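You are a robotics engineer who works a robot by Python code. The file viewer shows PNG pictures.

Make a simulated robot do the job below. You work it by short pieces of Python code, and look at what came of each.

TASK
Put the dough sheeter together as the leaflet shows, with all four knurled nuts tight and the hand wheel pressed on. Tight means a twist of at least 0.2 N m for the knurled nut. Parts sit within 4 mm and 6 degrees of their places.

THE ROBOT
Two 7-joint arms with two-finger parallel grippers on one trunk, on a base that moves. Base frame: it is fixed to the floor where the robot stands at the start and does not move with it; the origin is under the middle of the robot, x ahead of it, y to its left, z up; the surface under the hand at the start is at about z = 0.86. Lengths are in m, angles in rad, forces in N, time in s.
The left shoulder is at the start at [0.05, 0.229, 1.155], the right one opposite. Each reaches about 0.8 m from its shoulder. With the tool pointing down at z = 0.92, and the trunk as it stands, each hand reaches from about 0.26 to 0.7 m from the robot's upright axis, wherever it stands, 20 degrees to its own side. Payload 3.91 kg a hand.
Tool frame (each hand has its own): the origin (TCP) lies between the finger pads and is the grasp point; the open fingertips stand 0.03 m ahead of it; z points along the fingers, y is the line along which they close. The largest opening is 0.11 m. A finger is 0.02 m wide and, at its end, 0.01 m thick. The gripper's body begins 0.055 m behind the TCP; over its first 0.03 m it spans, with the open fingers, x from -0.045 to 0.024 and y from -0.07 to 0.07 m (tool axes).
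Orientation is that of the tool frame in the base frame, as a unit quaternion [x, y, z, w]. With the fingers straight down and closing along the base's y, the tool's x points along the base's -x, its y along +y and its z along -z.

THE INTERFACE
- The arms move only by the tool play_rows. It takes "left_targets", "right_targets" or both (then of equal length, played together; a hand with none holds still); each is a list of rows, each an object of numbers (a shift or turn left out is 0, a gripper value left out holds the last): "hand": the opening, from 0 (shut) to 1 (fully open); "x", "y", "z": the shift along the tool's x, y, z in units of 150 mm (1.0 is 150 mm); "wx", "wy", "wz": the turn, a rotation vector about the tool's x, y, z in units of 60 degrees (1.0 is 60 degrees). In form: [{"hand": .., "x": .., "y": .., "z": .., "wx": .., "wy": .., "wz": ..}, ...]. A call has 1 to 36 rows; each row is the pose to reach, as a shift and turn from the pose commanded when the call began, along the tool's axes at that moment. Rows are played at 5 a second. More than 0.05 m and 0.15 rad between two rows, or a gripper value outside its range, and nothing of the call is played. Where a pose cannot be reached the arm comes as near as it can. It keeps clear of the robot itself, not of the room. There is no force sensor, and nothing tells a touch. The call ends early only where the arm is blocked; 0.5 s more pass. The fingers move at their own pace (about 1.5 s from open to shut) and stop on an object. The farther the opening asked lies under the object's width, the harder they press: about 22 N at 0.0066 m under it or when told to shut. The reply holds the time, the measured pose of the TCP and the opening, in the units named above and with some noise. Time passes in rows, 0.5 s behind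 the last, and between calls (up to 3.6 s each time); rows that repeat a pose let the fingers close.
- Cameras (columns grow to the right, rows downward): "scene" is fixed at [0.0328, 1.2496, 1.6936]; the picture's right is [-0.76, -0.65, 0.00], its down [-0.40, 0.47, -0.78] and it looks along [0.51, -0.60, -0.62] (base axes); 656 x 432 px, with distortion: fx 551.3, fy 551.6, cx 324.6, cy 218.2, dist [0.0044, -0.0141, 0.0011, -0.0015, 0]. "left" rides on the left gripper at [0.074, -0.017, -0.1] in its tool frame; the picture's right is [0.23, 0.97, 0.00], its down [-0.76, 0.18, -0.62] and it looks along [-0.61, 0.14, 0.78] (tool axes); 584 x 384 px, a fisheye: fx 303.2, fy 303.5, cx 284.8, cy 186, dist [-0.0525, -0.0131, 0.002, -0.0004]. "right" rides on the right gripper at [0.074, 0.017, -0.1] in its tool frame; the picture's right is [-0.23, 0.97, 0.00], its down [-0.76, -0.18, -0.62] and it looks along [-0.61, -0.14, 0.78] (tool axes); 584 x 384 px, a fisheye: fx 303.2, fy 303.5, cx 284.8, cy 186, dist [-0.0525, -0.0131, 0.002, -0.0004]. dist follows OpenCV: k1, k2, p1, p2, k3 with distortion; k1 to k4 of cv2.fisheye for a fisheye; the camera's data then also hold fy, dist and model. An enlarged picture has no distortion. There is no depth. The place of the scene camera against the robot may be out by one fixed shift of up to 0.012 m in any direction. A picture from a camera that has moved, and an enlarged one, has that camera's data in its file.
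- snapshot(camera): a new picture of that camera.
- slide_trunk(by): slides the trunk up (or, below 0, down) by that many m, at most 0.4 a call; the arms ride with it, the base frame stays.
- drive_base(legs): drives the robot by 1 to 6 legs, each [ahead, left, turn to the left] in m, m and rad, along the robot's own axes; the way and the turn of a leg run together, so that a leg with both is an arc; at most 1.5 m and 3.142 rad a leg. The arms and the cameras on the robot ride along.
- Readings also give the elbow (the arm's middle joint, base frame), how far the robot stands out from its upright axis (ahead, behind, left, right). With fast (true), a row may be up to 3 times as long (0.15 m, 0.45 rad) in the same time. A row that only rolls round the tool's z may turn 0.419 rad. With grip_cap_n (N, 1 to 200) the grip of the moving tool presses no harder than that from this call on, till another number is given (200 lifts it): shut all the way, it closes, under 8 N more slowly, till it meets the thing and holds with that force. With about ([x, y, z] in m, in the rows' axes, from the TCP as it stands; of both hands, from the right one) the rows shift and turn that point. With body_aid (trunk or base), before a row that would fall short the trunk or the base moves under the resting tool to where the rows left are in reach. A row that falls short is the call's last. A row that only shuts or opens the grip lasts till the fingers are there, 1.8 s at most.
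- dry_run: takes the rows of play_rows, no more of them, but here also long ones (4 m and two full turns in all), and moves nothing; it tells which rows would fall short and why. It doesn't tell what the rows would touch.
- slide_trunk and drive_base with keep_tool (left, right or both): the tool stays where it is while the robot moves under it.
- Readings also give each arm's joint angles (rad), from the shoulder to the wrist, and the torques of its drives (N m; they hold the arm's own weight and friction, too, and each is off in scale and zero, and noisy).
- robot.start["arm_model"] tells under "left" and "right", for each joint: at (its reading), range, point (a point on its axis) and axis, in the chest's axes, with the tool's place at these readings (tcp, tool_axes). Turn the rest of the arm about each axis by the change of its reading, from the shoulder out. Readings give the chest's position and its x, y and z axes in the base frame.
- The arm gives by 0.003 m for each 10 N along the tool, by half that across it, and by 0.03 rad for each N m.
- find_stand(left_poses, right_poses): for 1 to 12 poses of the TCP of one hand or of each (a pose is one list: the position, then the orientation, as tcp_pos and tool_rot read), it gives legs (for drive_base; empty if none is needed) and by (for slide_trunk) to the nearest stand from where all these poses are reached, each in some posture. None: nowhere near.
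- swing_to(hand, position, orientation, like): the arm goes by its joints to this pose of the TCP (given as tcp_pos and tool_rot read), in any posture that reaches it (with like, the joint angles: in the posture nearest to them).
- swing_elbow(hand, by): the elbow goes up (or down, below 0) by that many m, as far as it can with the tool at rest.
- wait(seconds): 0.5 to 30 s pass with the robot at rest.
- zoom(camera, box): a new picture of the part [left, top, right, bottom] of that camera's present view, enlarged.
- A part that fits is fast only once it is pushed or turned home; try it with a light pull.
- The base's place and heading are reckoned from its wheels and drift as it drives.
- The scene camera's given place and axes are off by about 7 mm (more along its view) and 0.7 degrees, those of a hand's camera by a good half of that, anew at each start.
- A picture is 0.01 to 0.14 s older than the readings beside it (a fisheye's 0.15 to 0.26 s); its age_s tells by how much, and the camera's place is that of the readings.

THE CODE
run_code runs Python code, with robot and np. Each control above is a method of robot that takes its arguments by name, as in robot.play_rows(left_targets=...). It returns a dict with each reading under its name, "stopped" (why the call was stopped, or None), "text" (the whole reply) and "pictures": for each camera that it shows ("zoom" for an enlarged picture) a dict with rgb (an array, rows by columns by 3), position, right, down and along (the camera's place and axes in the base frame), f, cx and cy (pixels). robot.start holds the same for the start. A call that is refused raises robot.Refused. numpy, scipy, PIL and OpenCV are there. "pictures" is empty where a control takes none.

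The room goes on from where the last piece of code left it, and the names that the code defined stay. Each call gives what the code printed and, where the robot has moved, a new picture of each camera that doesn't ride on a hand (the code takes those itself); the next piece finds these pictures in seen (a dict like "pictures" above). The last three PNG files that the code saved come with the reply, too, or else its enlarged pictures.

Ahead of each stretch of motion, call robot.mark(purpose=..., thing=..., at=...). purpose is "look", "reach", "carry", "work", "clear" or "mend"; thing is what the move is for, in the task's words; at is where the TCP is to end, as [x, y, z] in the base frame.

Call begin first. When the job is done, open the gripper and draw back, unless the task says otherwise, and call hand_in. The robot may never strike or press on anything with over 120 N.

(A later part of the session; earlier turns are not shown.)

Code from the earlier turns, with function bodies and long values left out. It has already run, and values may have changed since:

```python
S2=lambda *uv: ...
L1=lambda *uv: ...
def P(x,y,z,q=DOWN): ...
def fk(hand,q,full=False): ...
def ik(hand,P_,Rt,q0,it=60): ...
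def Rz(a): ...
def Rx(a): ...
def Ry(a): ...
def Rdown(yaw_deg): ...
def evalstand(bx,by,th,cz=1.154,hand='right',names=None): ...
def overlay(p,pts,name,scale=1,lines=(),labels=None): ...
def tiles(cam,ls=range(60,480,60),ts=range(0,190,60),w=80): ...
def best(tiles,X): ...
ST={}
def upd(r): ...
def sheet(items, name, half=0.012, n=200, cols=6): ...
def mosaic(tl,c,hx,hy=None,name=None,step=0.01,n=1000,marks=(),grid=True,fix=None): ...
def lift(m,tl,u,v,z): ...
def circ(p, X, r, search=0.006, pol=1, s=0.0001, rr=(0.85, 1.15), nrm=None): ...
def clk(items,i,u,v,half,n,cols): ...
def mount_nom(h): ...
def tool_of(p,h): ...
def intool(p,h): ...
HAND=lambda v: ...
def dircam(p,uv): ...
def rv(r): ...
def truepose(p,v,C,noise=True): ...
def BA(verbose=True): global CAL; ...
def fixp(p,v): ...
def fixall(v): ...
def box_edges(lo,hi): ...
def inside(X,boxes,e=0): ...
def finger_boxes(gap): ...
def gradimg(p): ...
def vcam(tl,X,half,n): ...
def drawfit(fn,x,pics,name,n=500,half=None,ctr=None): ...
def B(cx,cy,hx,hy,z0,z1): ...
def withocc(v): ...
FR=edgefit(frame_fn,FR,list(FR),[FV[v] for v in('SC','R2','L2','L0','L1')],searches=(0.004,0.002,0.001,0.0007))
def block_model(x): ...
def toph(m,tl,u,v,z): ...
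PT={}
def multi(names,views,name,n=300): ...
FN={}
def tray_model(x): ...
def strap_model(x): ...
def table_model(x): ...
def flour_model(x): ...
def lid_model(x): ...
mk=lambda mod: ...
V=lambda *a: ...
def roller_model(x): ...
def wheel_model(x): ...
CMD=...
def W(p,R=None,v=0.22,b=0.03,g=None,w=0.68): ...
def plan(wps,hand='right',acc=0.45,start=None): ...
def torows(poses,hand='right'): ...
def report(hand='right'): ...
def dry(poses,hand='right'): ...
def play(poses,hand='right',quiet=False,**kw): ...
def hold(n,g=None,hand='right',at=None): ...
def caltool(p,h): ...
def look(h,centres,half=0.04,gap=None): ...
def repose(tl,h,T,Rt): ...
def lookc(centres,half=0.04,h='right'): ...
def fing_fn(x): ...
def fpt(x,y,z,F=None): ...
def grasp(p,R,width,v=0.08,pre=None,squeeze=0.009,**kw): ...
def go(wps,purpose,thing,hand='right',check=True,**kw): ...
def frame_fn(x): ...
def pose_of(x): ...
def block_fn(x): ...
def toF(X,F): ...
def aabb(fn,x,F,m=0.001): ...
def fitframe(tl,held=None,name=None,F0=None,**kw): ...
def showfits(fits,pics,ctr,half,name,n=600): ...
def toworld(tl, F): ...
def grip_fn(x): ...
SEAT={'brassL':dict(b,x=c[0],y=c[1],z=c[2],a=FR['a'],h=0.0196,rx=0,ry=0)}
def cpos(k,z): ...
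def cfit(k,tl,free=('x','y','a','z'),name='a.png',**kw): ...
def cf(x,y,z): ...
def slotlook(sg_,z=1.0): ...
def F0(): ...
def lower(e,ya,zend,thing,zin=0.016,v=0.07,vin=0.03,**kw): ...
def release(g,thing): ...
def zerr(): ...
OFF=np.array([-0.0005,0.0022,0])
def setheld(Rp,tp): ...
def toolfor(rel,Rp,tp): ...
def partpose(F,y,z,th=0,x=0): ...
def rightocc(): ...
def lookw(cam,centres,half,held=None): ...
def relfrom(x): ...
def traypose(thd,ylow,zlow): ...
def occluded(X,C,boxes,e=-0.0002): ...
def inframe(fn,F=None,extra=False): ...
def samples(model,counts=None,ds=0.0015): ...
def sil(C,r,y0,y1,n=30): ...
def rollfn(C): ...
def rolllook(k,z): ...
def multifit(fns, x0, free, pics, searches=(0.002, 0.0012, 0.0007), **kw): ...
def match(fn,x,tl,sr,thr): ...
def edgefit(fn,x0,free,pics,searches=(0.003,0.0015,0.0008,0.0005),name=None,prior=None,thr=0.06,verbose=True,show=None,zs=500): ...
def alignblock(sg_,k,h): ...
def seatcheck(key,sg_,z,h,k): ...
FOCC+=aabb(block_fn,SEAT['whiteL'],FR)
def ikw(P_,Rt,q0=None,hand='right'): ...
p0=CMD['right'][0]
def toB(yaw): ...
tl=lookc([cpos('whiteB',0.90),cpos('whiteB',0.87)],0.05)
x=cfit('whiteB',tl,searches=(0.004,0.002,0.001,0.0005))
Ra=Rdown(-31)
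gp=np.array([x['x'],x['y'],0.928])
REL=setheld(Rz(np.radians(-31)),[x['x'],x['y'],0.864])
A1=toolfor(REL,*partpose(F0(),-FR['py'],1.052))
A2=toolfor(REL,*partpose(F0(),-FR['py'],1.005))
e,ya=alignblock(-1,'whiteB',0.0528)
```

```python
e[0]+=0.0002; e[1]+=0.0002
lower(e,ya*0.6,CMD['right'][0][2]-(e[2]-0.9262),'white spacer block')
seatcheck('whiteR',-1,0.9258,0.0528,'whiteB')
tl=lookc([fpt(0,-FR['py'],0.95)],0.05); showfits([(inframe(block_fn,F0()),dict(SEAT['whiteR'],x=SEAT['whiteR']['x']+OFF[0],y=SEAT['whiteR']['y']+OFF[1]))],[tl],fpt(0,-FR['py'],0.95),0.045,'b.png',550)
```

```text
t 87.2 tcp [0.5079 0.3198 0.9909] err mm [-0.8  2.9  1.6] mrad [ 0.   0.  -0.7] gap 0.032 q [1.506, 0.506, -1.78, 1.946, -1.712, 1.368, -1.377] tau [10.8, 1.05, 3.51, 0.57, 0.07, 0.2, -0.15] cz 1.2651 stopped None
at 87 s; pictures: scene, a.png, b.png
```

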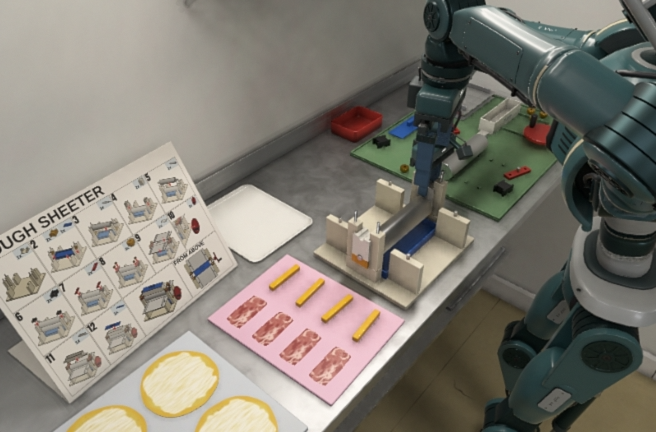

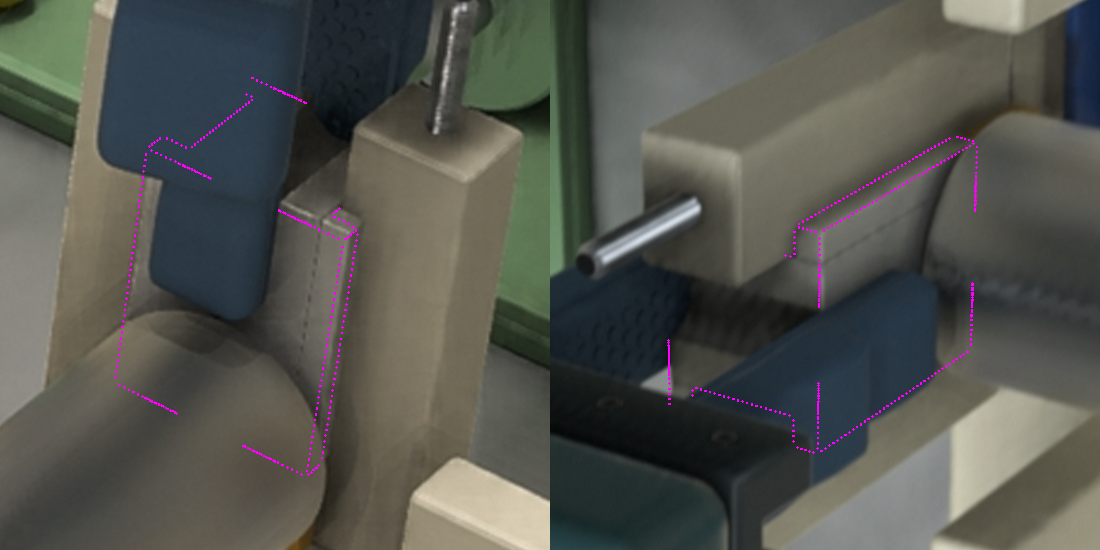

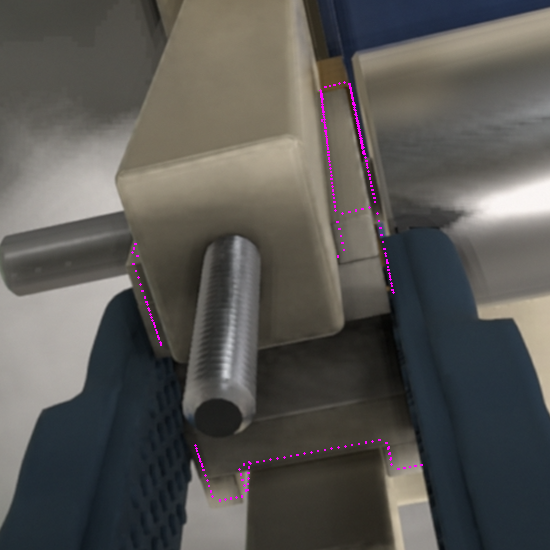

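```python
FOCC+=aabb(block_fn,SEAT['whiteR'],FR)
release(0.04,'white spacer block')
p0=CMD['right'][0]; Ra=Rdown(-90.2)
go([W([p0[0],p0[1],1.095],v=0.18,b=0.028),W([0.54,0.17,1.07],Rdown(-45),g=0.055,b=0.06),W(cpos('rollU',1.005)+[-0.001,0,0],Ra,g=0.062,b=0.03),W(cpos('rollU',0.962)+[-0.001,0,0],v=0.15)],'reach','upper roller')
c=cpos('rollU',0.89); tl=lookc([c+[0,0.09,0],c+[0,-0.1,0],c+[0,0.03,0],c+[0,-0.04,0]],0.05)
FN['rollU']=rollfn(tl[0]['position']); x=cfit('rollU',tl,('x','y','a'))
```

```text
t 88.4 tcp [0.5092 0.3172 0.9895] err mm [0.5 0.3 0.2] mrad [ 0.   0.  -0.7] gap 0.0398 q [1.504, 0.508, -1.782, 1.946, -1.714, 1.368, -1.379] tau [12.97, 1.01, 5.49, 1.22, 0.27, -0.07, -0.09] cz 1.2653 stopped None
t 92.8 tcp [0.5651 0.0303 0.9608] err mm [-0.   1.6 -1.2] mrad [-0.  -5.7 -2.2] gap 0.0624 q [1.477, 1.401, -1.847, 2.063, -1.768, 1.253, -0.578] tau [6.99, 1.91, 5.0, 1.02, 0.26, -0.19, -0.14] cz 1.2608 stopped None
{'x': 0.565, 'y': 0.0281, 'a': -0.0023} n 78 med mm 0.09
shift mm [-1.1 -0.6  0.   0.4]
at 93 s; pictures: scene, a.png
```

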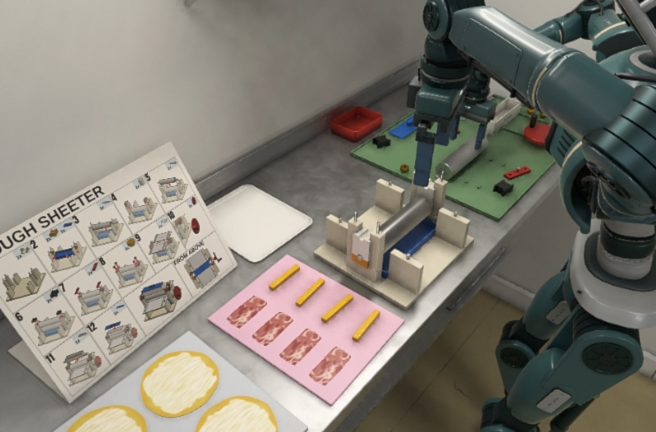

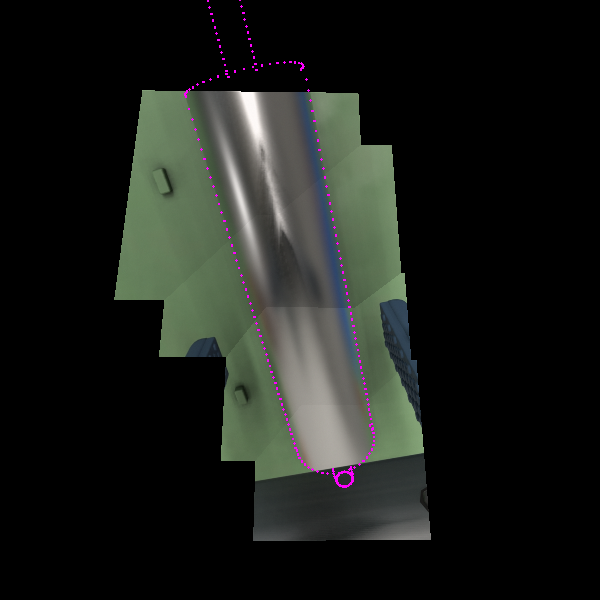

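```python
RC=dict(PT['rollU'],x=0.5652,y=0.0299,a=-0.0025)
grasp([RC['x'],RC['y'],0.9055],Rdown(np.degrees(RC['a'])-90),0.0496)
assert 0.046<ST['right_finger_gap']<0.052
REL=setheld(*pose_of(RC)); p0=CMD['right'][0]
A1=toolfor(REL,*partpose(F0(),0,1.072,x=-0.001)); A2=toolfor(REL,*partpose(F0(),0,1.013,x=-0.001))
go([W(p0+[0,0,0.08],v=0.12,b=0.04),W([0.545,0.13,1.09],v=0.2,b=0.06),W(*A1,v=0.2,b=0.025),W(*A2,v=0.1)],'carry','upper roller')
def rollfit(k,z,names=('a.png','b.png')):
    rx,sg,lg=rolllook(k,z); fs,fl=inframe(rollfn(sg[0]['position'])),inframe(rollfn(lg[0]['position']))
    r2=edgefit([fs,fl],rx,['x','y','z','a','rx'],[sg,lg],searches=(0.003,0.003,0.002,0.0015,0.001,0.0006),thr=0.03)
    print([round(float(r2[k]-rx[k])*1e3,1) for k in('x','y','z','a','rx')])
    showfits([[(fs,r2)],[(fl,r2)]],[sg,lg],fpt(0,0.11,z),0.04,names[0],550); showfits([[(fs,r2)],[(fl,r2)]],[sg,lg],fpt(0,-0.11,z),0.045,names[1],550)
    return r2,sg,lg,fs,fl
r2,sg,lg,fs,fl=rollfit('rollU',1.013)
```

```text
t 94.5 tcp [0.5651 0.0312 0.9058] err mm [-0.1  1.3  0.3] mrad [-0.  -2.8 -3.2] gap 0.0498 q [1.396, 1.321, -1.951, 1.97, -1.85, 1.087, -0.545] tau [8.07, 2.2, 4.81, 1.22, 0.13, -0.17, -0.13] cz 1.262 stopped None
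t 98.8 tcp [0.5066 0.4364 1.028 ] err mm [-0.1  0.3 -1. ] mrad [-2.8 -2.8  3.6] gap 0.0498 q [1.573, 0.134, -1.717, 1.592, -1.574, 1.426, 0.194] tau [17.91, 0.22, 9.34, 0.05, 0.27, -0.05, -0.14] cz 1.2648 stopped None
{'x': 0.5079, 'y': 0.4341, 'a': -0.0117, 'dz': 0.0005, 'rx': -0.0006, 'ry': -0.0006} n 1145 med mm 0.16
{'x': 0.5083, 'y': 0.4355, 'a': -0.0092, 'dz': -0.0009, 'rx': -0.001, 'ry': 0.0016} n 1048 med mm 0.15
{'x': 0.5079, 'y': 0.4357, 'z': 1.0146, 'a': -0.0072, 'rx': 0.0054} n 352 med mm 0.19
[-0.3, 1.8, 1.6, 4.9, 5.4]
at 99 s; pictures: scene, a.png, b.png
```

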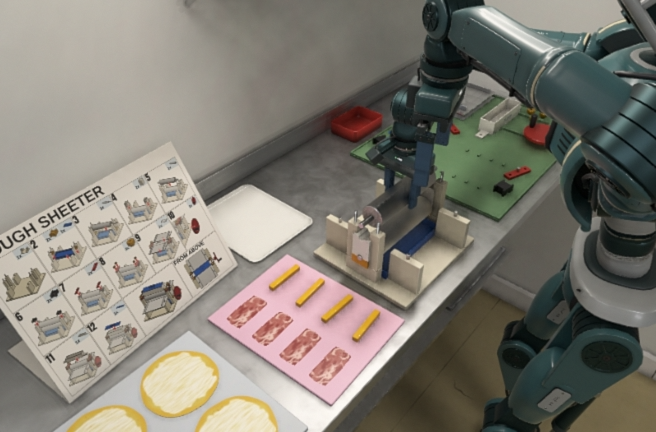

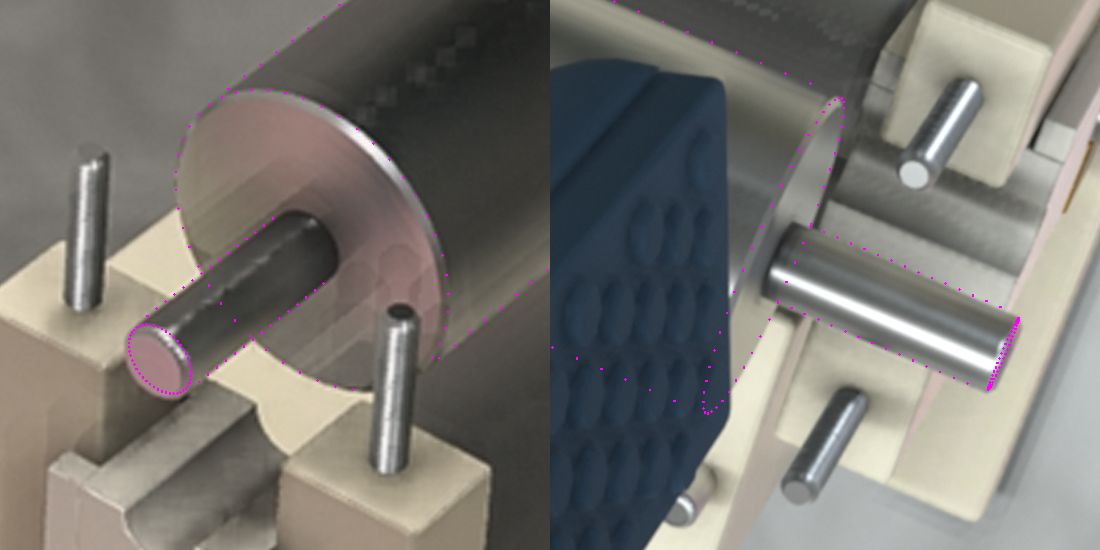

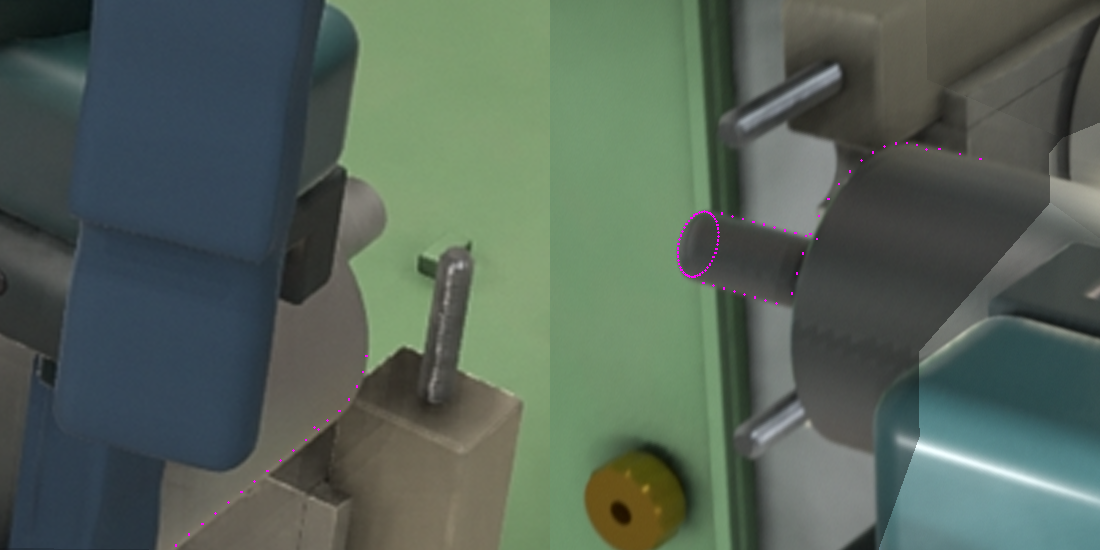

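```python
REL=relfrom(dict(r2,a=r2['a']-0.002,rx=r2['rx']*0.6,z=r2['z']-0.0004))
go([W(*toolfor(REL,*partpose(F0(),0.0,1.009)),v=0.02,b=0.002),W(*toolfor(REL,*partpose(F0(),0.0,0.997)),v=0.025,b=0),W(*toolfor(REL,*partpose(F0(),0.0,0.9788)),v=0.035)],'carry','upper roller')
r2,sg,lg,fs,fl=rollfit('rollU',0.979)
```

```text
t 100.5 tcp [0.5087 0.4362 0.9951] err mm [1.7 1.9 1.5] mrad [ 3.2 -5.7  0.9] gap 0.0498 q [1.518, 0.131, -1.761, 1.574, -1.628, 1.375, 0.19] tau [16.68, 0.17, 7.54, 0.82, 0.35, -0.04, -0.09] cz 1.2648 stopped None
{'x': 0.5079, 'y': 0.4341, 'a': -0.0119, 'dz': 0.0004, 'rx': -0.0011, 'ry': -0.0008} n 1172 med mm 0.17
{'x': 0.5081, 'y': 0.436, 'a': -0.0097, 'dz': -0.0009, 'rx': -0.0013, 'ry': 0.001} n 1028 med mm 0.14
{'x': 0.5082, 'y': 0.4343, 'z': 0.9814, 'a': -0.0081, 'rx': 0.0059} n 342 med mm 0.11
[0.0, 0.4, 2.4, 4.0, 5.9]
at 101 s; pictures: scene, a.png, b.png
```

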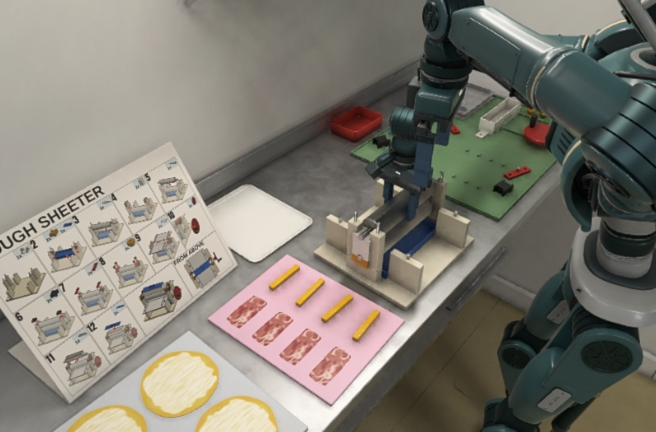

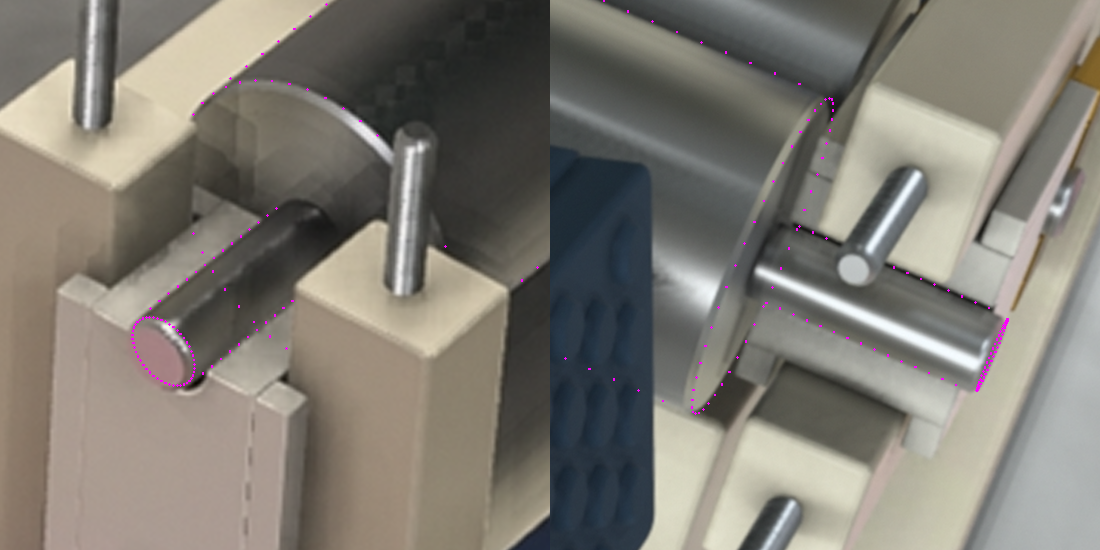

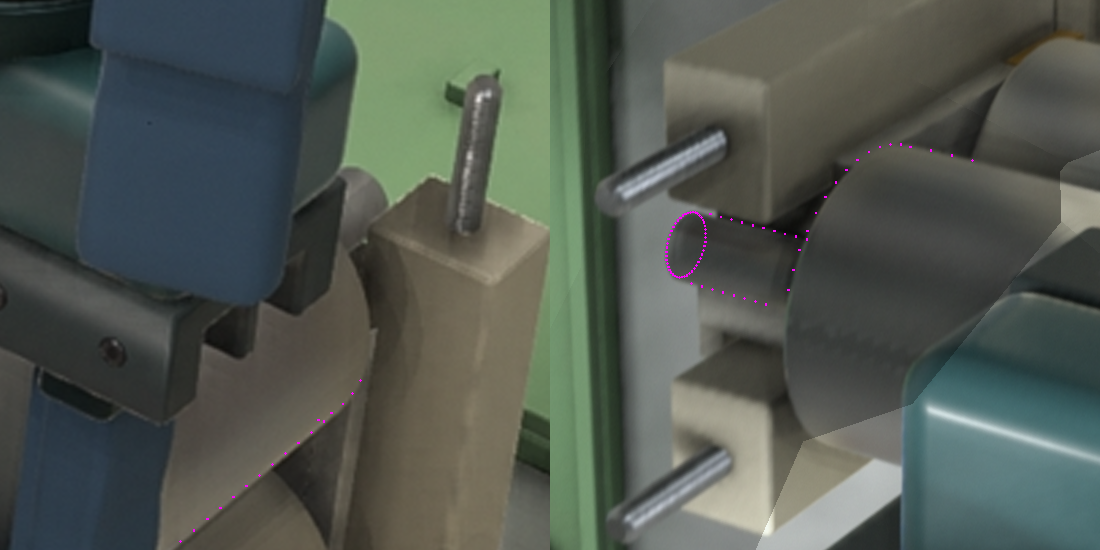

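```python
p0,R0_,g0=CMD['right']
robot.mark(purpose='carry',thing='upper roller',at=[float(k) for k in p0+[-0.0006,0,-0.0015]])
play([(p0+[-0.0006,-0.0002,-0.0015],R0_,g0)])
release(0.06,'upper roller')
a=PT['blackA']; Ra=Rdown(np.degrees(a['a'])-180); p0=CMD['right'][0]
go([W([p0[0],p0[1],1.10],v=0.2,b=0.035),W([0.505,0.25,1.09],g=0.05,b=0.06),W(cpos('blackA',0.99)+[0.045,0.01,0],Ra,g=0.04,b=0.03),W(cpos('blackA',0.935)+[0.006,0.001,0],v=0.12)],'reach','black cap block')
r2,sg,lg,fs,fl=rollfit('rollU',0.979,('b.png','c.png'))
tl=lookc([cpos('blackA',0.875)],0.045); x=cfit('blackA',tl,thr=0.03)
```

```text
t 101.0 tcp [0.5086 0.4361 0.995 ] err mm [2.2 2.  2.9] mrad [ 3.2 -5.7  0.9] gap 0.0498 q [1.518, 0.131, -1.761, 1.574, -1.628, 1.375, 0.19] tau [13.42, 0.09, 5.82, 0.89, 0.29, -0.16, -0.07] cz 1.2649 stopped None
t 101.6 tcp [0.5063 0.4353 0.992 ] err mm [-0.1  1.2 -0.1] mrad [-2.4  0.   3.7] gap 0.0597 q [1.511, 0.127, -1.765, 1.566, -1.627, 1.375, 0.185] tau [13.43, -0.21, 5.57, 0.27, 0.2, -0.1, -0.1] cz 1.2648 stopped None
t 105.4 tcp [0.4268 0.0757 0.9339] err mm [ 1.4  0.7 -1.1] mrad [ 1.3 -1.5  1.6] gap 0.0405 q [1.314, 1.414, -1.984, 2.489, -2.154, 1.218, 0.086] tau [5.15, 2.91, 2.94, 2.79, 0.26, -0.15, -0.14] cz 1.2624 stopped None
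{'x': 0.5079, 'y': 0.434, 'a': -0.0118, 'dz': 0.0003, 'rx': -0.0008, 'ry': -0.0013} n 1322 med mm 0.17
{'x': 0.5081, 'y': 0.4353, 'a': -0.011, 'dz': 0.0005, 'rx': -0.0015, 'ry': 0.0023} n 1268 med mm 0.14
{'x': 0.5075, 'y': 0.4338, 'z': 0.9801, 'a': -0.0133, 'rx': 0.0006} n 449 med mm 0.12
[-0.7, -0.0, 1.1, -1.2, 0.6]
{'x': 0.4177, 'y': 0.0735, 'a': 1.4005, 'z': 0.865} n 229 med mm 0.09
shift mm [-1.7 -0.5 -0.1  2.7]
at 105 s; pictures: scene, b.png, c.png, a.png
```

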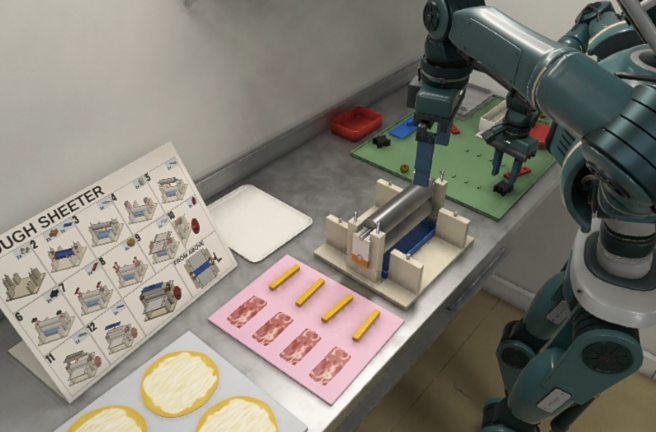

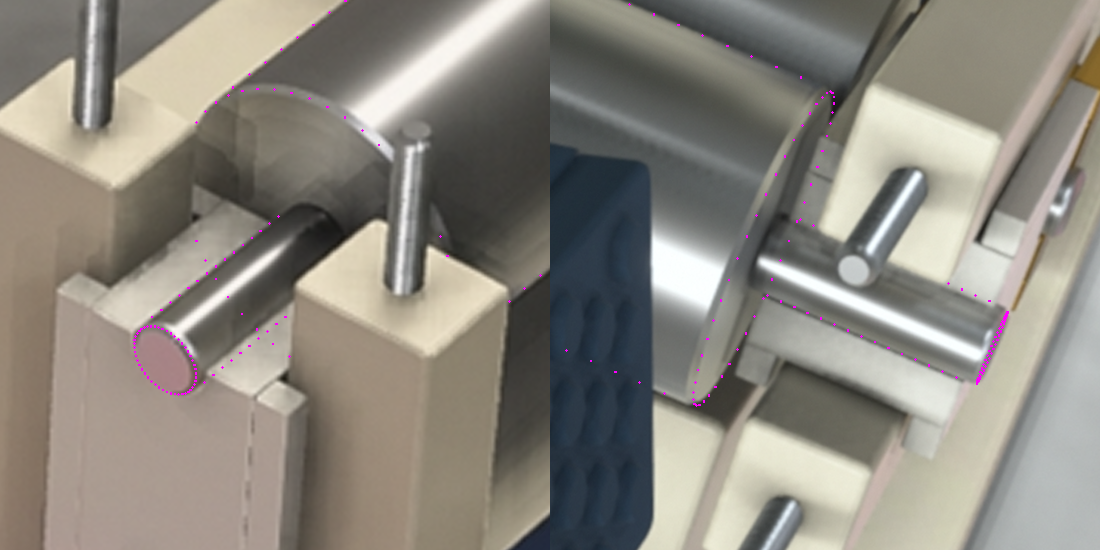

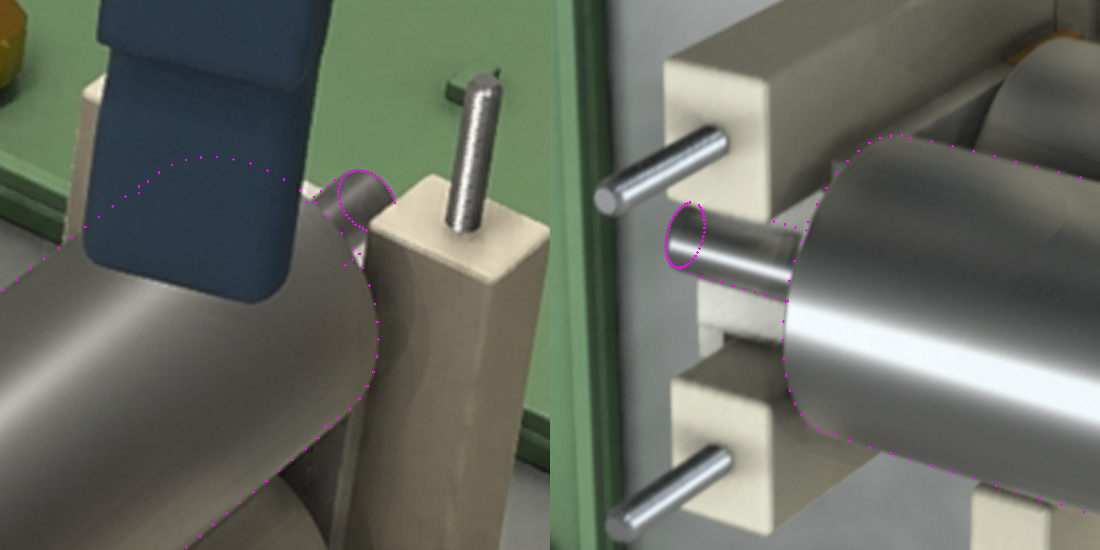

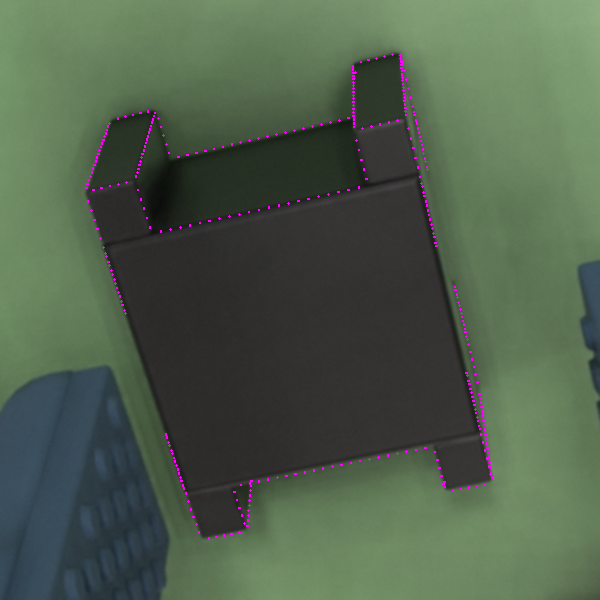

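```python
SEAT['rollU']=dict(r2); FOCC+=aabb(block_fn,SEAT['whiteR'],FR)[:0]+[B(0,0,.0175,.101,.9625,.9975),B(0,0,.023,.101,.9705,.9895),B(0,0,.0095,.101,.957,1.003),B(0,0,.006,.137,.974,.986)]
Ra=Rdown(np.degrees(x['a'])-180); gp=np.array([x['x'],x['y'],0.909])
pre=[W(gp+[0,0,0.013],Ra,v=0.06,b=0.004)]
print(dry(plan(pre+[W(gp,Ra,v=0.06)]))['text'])
robot.mark(purpose='reach',thing='black cap block',at=[float(k) for k in gp])
grasp(gp,Ra,0.032,pre=pre,v=0.06)
assert 0.030<ST['right_finger_gap']<0.033
REL=setheld(Rz(x['a']-np.pi),[x['x'],x['y'],0.865])
A1=toolfor(REL,*partpose(F0(),FR['py'],1.052,x=0.001)); A2=toolfor(REL,*partpose(F0(),FR['py'],1.008,x=0.001))
go([W(gp+[0.002,0,0.012],v=0.06,b=0.006),W(gp+[0.04,0.02,0.06],Rdown(-85),v=0.15,b=0.03),W([0.49,0.22,1.095],Rdown(-35),b=0.05),W(*A1,b=0.022),W(*A2,v=0.1)],'carry','black cap block')
e,ya=alignblock(1,'blackA',0.0198)
```

```text
every row is in reach
t 106.9 tcp [0.4182 0.0747 0.909 ] err mm [0.5 1.2 0. ] mrad [ 1.3 -1.5  1.8] gap 0.0319 q [1.265, 1.37, -2.058, 2.447, -2.262, 1.152, 0.141] tau [4.82, 2.6, 2.67, 3.39, 0.22, -0.14, -0.09] cz 1.2651 stopped None
t 111.6 tcp [0.5093 0.5562 1.0522] err mm [-0.8  1.7  0.2] mrad [-4.  -4.  -1.9] gap 0.0316 q [1.583, -0.281, -1.682, 0.988, -1.499, 1.484, -1.566] tau [14.18, 1.19, 4.41, 0.23, 0.14, -0.21, -0.04] cz 1.2663 stopped None
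{'x': 0.5101, 'y': 0.5541, 'z': 1.0083, 'a': -0.0172} n 173 med mm 0.09
{'x': 0.5087, 'y': 0.4347, 'a': -0.0107, 'dz': 0.0003, 'rx': -0.001, 'ry': -0.0009} n 1256 med mm 0.16
block in frame [0.0001 0.0009 1.0081] yaw -0.006460364392073384
at 112 s; pictures: scene, a.png
```

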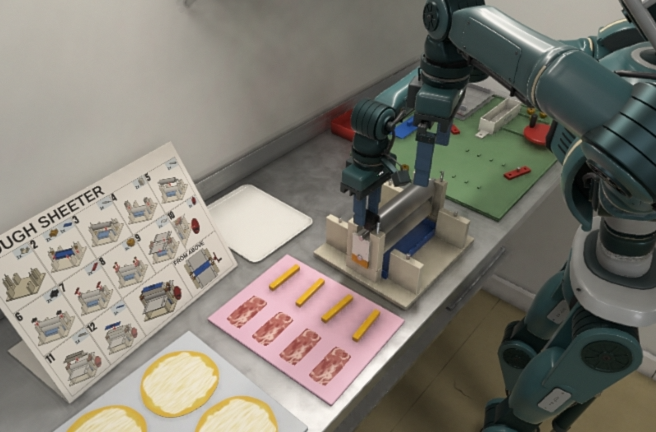

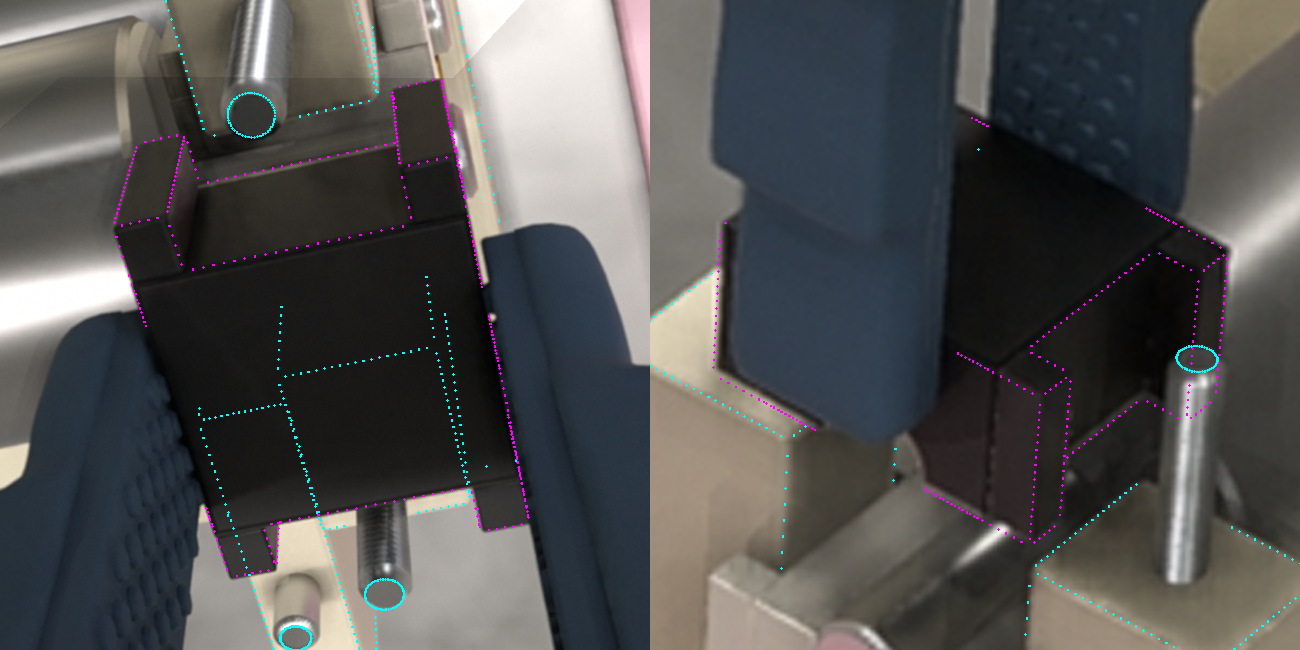

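```python
e[0]+=0.0003; e[1]-=0.0001
lower(e,ya*0.6,1.0363,'black cap block')
if zerr()<0.003: release(0.038,'black cap block')
seatcheck('blackL',1,0.9792,0.0198,'blackA')
```

```text
t 112.5 tcp [0.511  0.5559 1.037 ] err mm [1.3 2.2 0.7] mrad [-4.  -4.   2.2] gap 0.0316 q [1.559, -0.281, -1.702, 0.986, -1.513, 1.463, -1.574] tau [12.88, 0.35, 3.66, 0.08, 0.16, -0.24, -0.07] cz 1.2664 stopped None
t 113.1 tcp [0.5111 0.5559 1.037 ] err mm [1.4 2.2 0.7] mrad [0.  0.  2.2] gap 0.0372 q [1.557, -0.278, -1.698, 0.988, -1.511, 1.459, -1.576] tau [12.63, 0.59, 2.69, -0.16, 0.1, 0.21, -0.15] cz 1.2663 stopped None
at 113 s; pictures: scene, a.png
```

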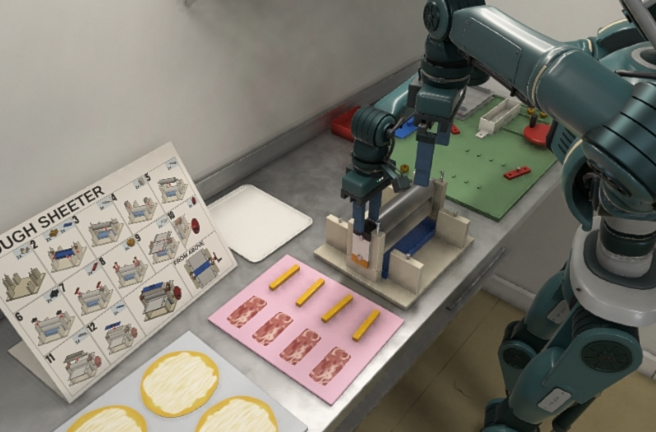

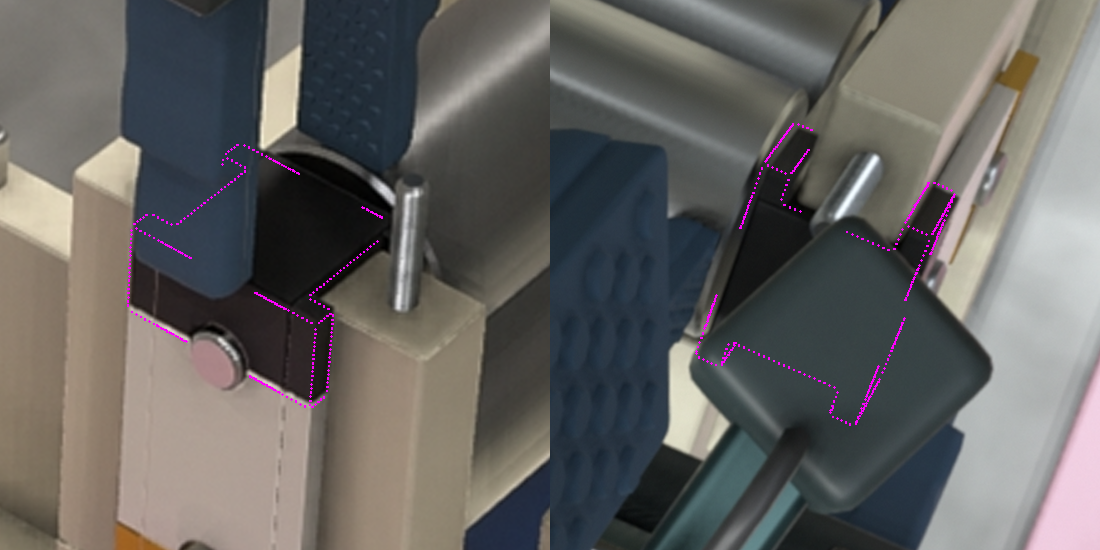

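```python
FOCC+=aabb(block_fn,SEAT['blackL'],FR)
PT['blackB'].update(x=0.7926-OFF[0],y=0.0929-OFF[1],a=1.1405)
Ra=Rdown(np.degrees(1.1405)-180); p0=CMD['right'][0]
go([W([p0[0],p0[1],1.10],v=0.18,b=0.028),W([0.65,0.35,1.08],Rdown(-55),b=0.08),W(cpos('blackB',0.98),Ra,b=0.035),W(cpos('blackB',0.935),v=0.12)],'reach','black cap block')
tl=lookc([cpos('blackB',0.875)],0.045); x=cfit('blackB',tl,thr=0.03)
```

```text
t 117.5 tcp [0.792  0.094  0.9342] err mm [-0.6  1.1 -0.8] mrad [-7.2  0.1 -1.7] gap 0.0372 q [1.393, 0.656, -1.752, 0.845, -1.487, 1.264, -0.656] tau [16.0, 2.21, 3.61, 0.05, 0.11, -0.21, -0.03] cz 1.2632 stopped None
{'x': 0.7906, 'y': 0.093, 'a': 1.1404, 'z': 0.8648} n 235 med mm 0.12
shift mm [-2.   0.1 -0.2 -0.1]
at 118 s; pictures: scene, a.png
```

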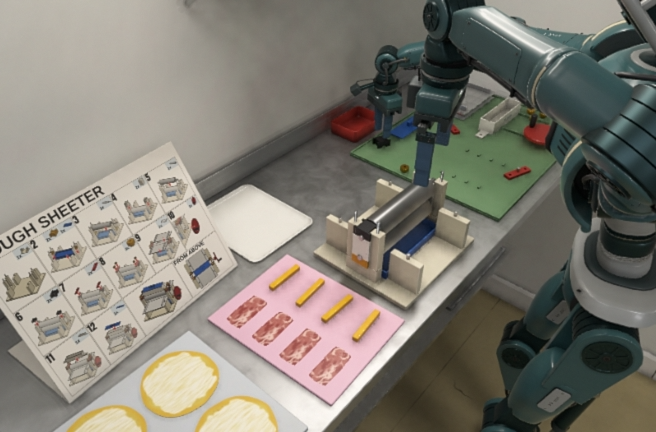

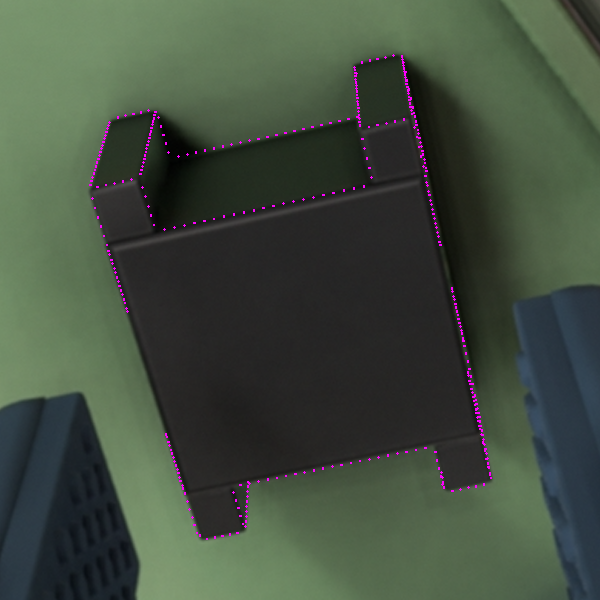

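```python
Ra=Rdown(np.degrees(x['a'])-180); gp=np.array([x['x'],x['y'],0.909])
grasp(gp,Ra,0.032,pre=[W(gp+[0,0,0.013],Ra,v=0.08,b=0.004)],v=0.06)
assert 0.030<ST['right_finger_gap']<0.033
REL=setheld(Rz(x['a']-np.pi),[x['x'],x['y'],0.865])
A1=toolfor(REL,*partpose(F0(),-FR['py'],1.052,x=0.001)); A2=toolfor(REL,*partpose(F0(),-FR['py'],1.008,x=0.001))
go([W(gp+[0,0,0.06],v=0.15,b=0.035),W([0.62,0.225,1.09],Rdown(-35),b=0.06),W(*A1,b=0.022),W(*A2,v=0.1)],'carry','black cap block')
e,ya=alignblock(-1,'blackB',0.0198)
```

```text
t 118.9 tcp [0.7901 0.0942 0.9084] err mm [-0.5  1.2 -0.6] mrad [-7.2  0.1 -1.6] gap 0.0318 q [1.344, 0.632, -1.751, 0.799, -1.487, 1.22, -0.675] tau [15.63, 1.66, 3.62, -0.39, 0.2, -0.16, -0.11] cz 1.2632 stopped None
t 123.6 tcp [0.5066 0.3195 1.0527] err mm [-0.7  1.9  0.7] mrad [ 2.   2.  -1.9] gap 0.0313 q [1.644, 0.52, -1.726, 1.993, -1.562, 1.435, -1.367] tau [12.55, 0.95, 5.37, 0.18, 0.19, -0.19, -0.12] cz 1.265 stopped None
{'x': 0.5075, 'y': 0.3173, 'z': 1.0084, 'a': -0.0126} n 174 med mm 0.06
{'x': 0.5097, 'y': 0.4354, 'a': -0.0109, 'dz': -0.0007, 'rx': -0.0021, 'ry': 0.0013} n 895 med mm 0.15
block in frame [-0.0009  0.0003  1.0089] yaw -0.0016682933237769943
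at 124 s; pictures: scene, a.png
```

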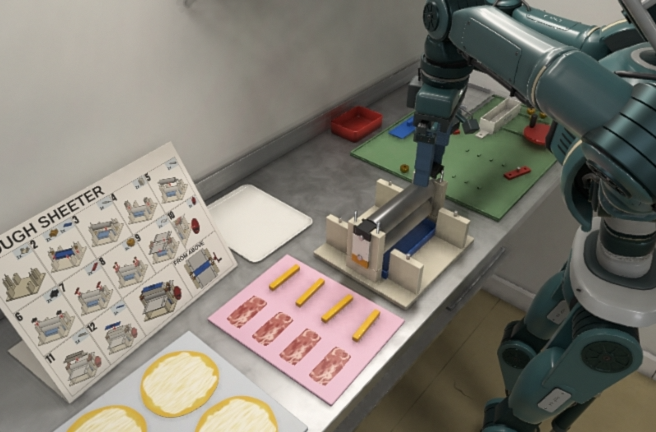

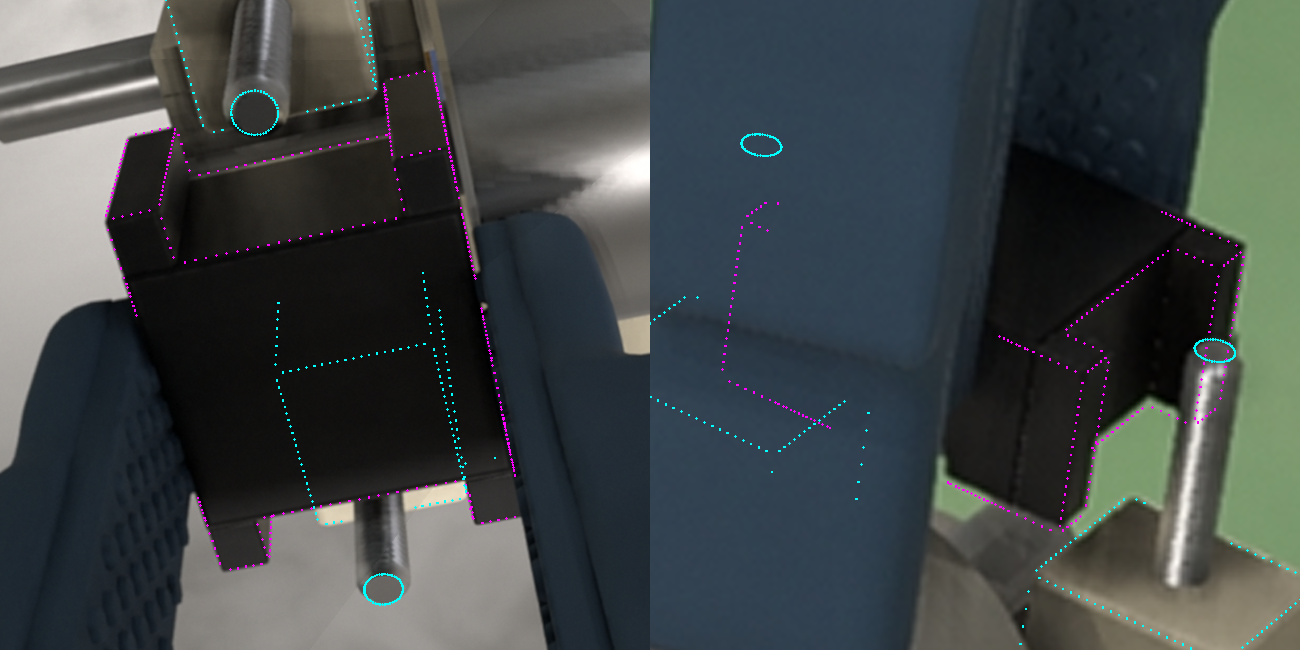

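```python
e[0]+=0.0003; e[1]+=0.0002
lower(e,ya*0.6,1.0362,'black cap block')
if zerr()<0.003: release(0.038,'black cap block')
seatcheck('blackR',-1,0.9792,0.0198,'blackB')
```

```text
t 124.6 tcp [0.5085 0.319  1.0374] err mm [0.6 1.9 1.2] mrad [ 6.  -2.  -2.9] gap 0.0313 q [1.616, 0.52, -1.745, 1.988, -1.599, 1.41, -1.367] tau [11.29, -0.08, 4.56, 0.09, 0.25, -0.1, -0.1] cz 1.2651 stopped None
t 125.2 tcp [0.5087 0.3195 1.0375] err mm [0.8 2.4 1.3] mrad [ 2.   6.  -4.9] gap 0.0377 q [1.614, 0.518, -1.744, 1.981, -1.59, 1.414, -1.372] tau [11.64, 0.4, 4.36, 0.38, 0.2, -0.11, -0.09] cz 1.265 stopped None
at 125 s; pictures: scene, a.png
```

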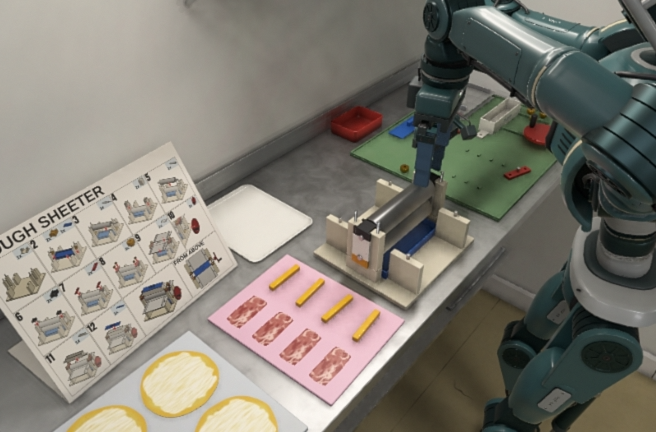

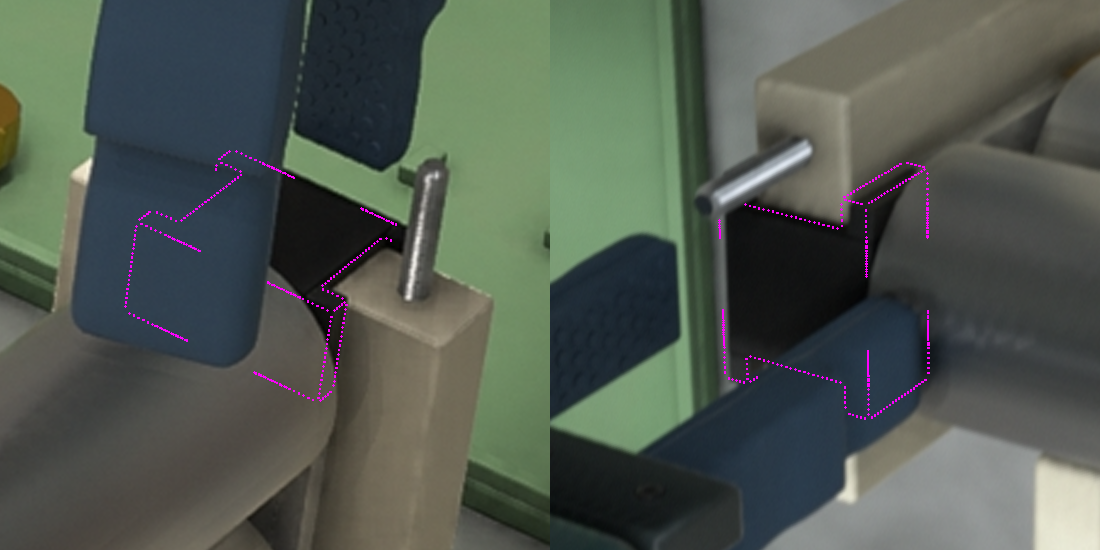

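```python
FOCC+=aabb(block_fn,SEAT['blackR'],FR)
FN['strapA']=FN['strapB']=lambda x:(strap_model(x),*pose_of(x))
for k in('strapA','strapB'): PT[k].update(hx=0.04,hy=0.0108,h=0.0084,hs=0.0281,r=0.0038)
Ra=Rdown(np.degrees(PT['strapA']['a'])-90); p0=CMD['right'][0]
go([W([p0[0],p0[1],1.095],v=0.18,b=0.028),W([0.50,0.12,1.06],Rdown(-10),g=0.07,b=0.06),W(cpos('strapA',0.975)+[0.02,0,0],Ra,g=0.09,b=0.025),W(cpos('strapA',0.928),v=0.12)],'reach','red strap')
tl=lookc([cpos('strapA',0.87)],0.055); x=cfit('strapA',tl)
```

```text
t 128.4 tcp [ 0.4232 -0.0221  0.9277] err mm [-1.2  1.6 -0.3] mrad [-3.3  4.6 -3.8] gap 0.0894 q [1.435, 1.815, -2.124, 2.412, -2.094, 1.114, -1.787] tau [1.59, 2.35, 3.29, 2.9, 0.23, -0.1, -0.08] cz 1.2623 stopped None
{'x': 0.4249, 'y': -0.0228, 'a': 1.2252, 'z': 0.865} n 244 med mm 0.10
shift mm [ 0.4  0.9 -0.  -1.7]
at 128 s; pictures: scene, a.png
```

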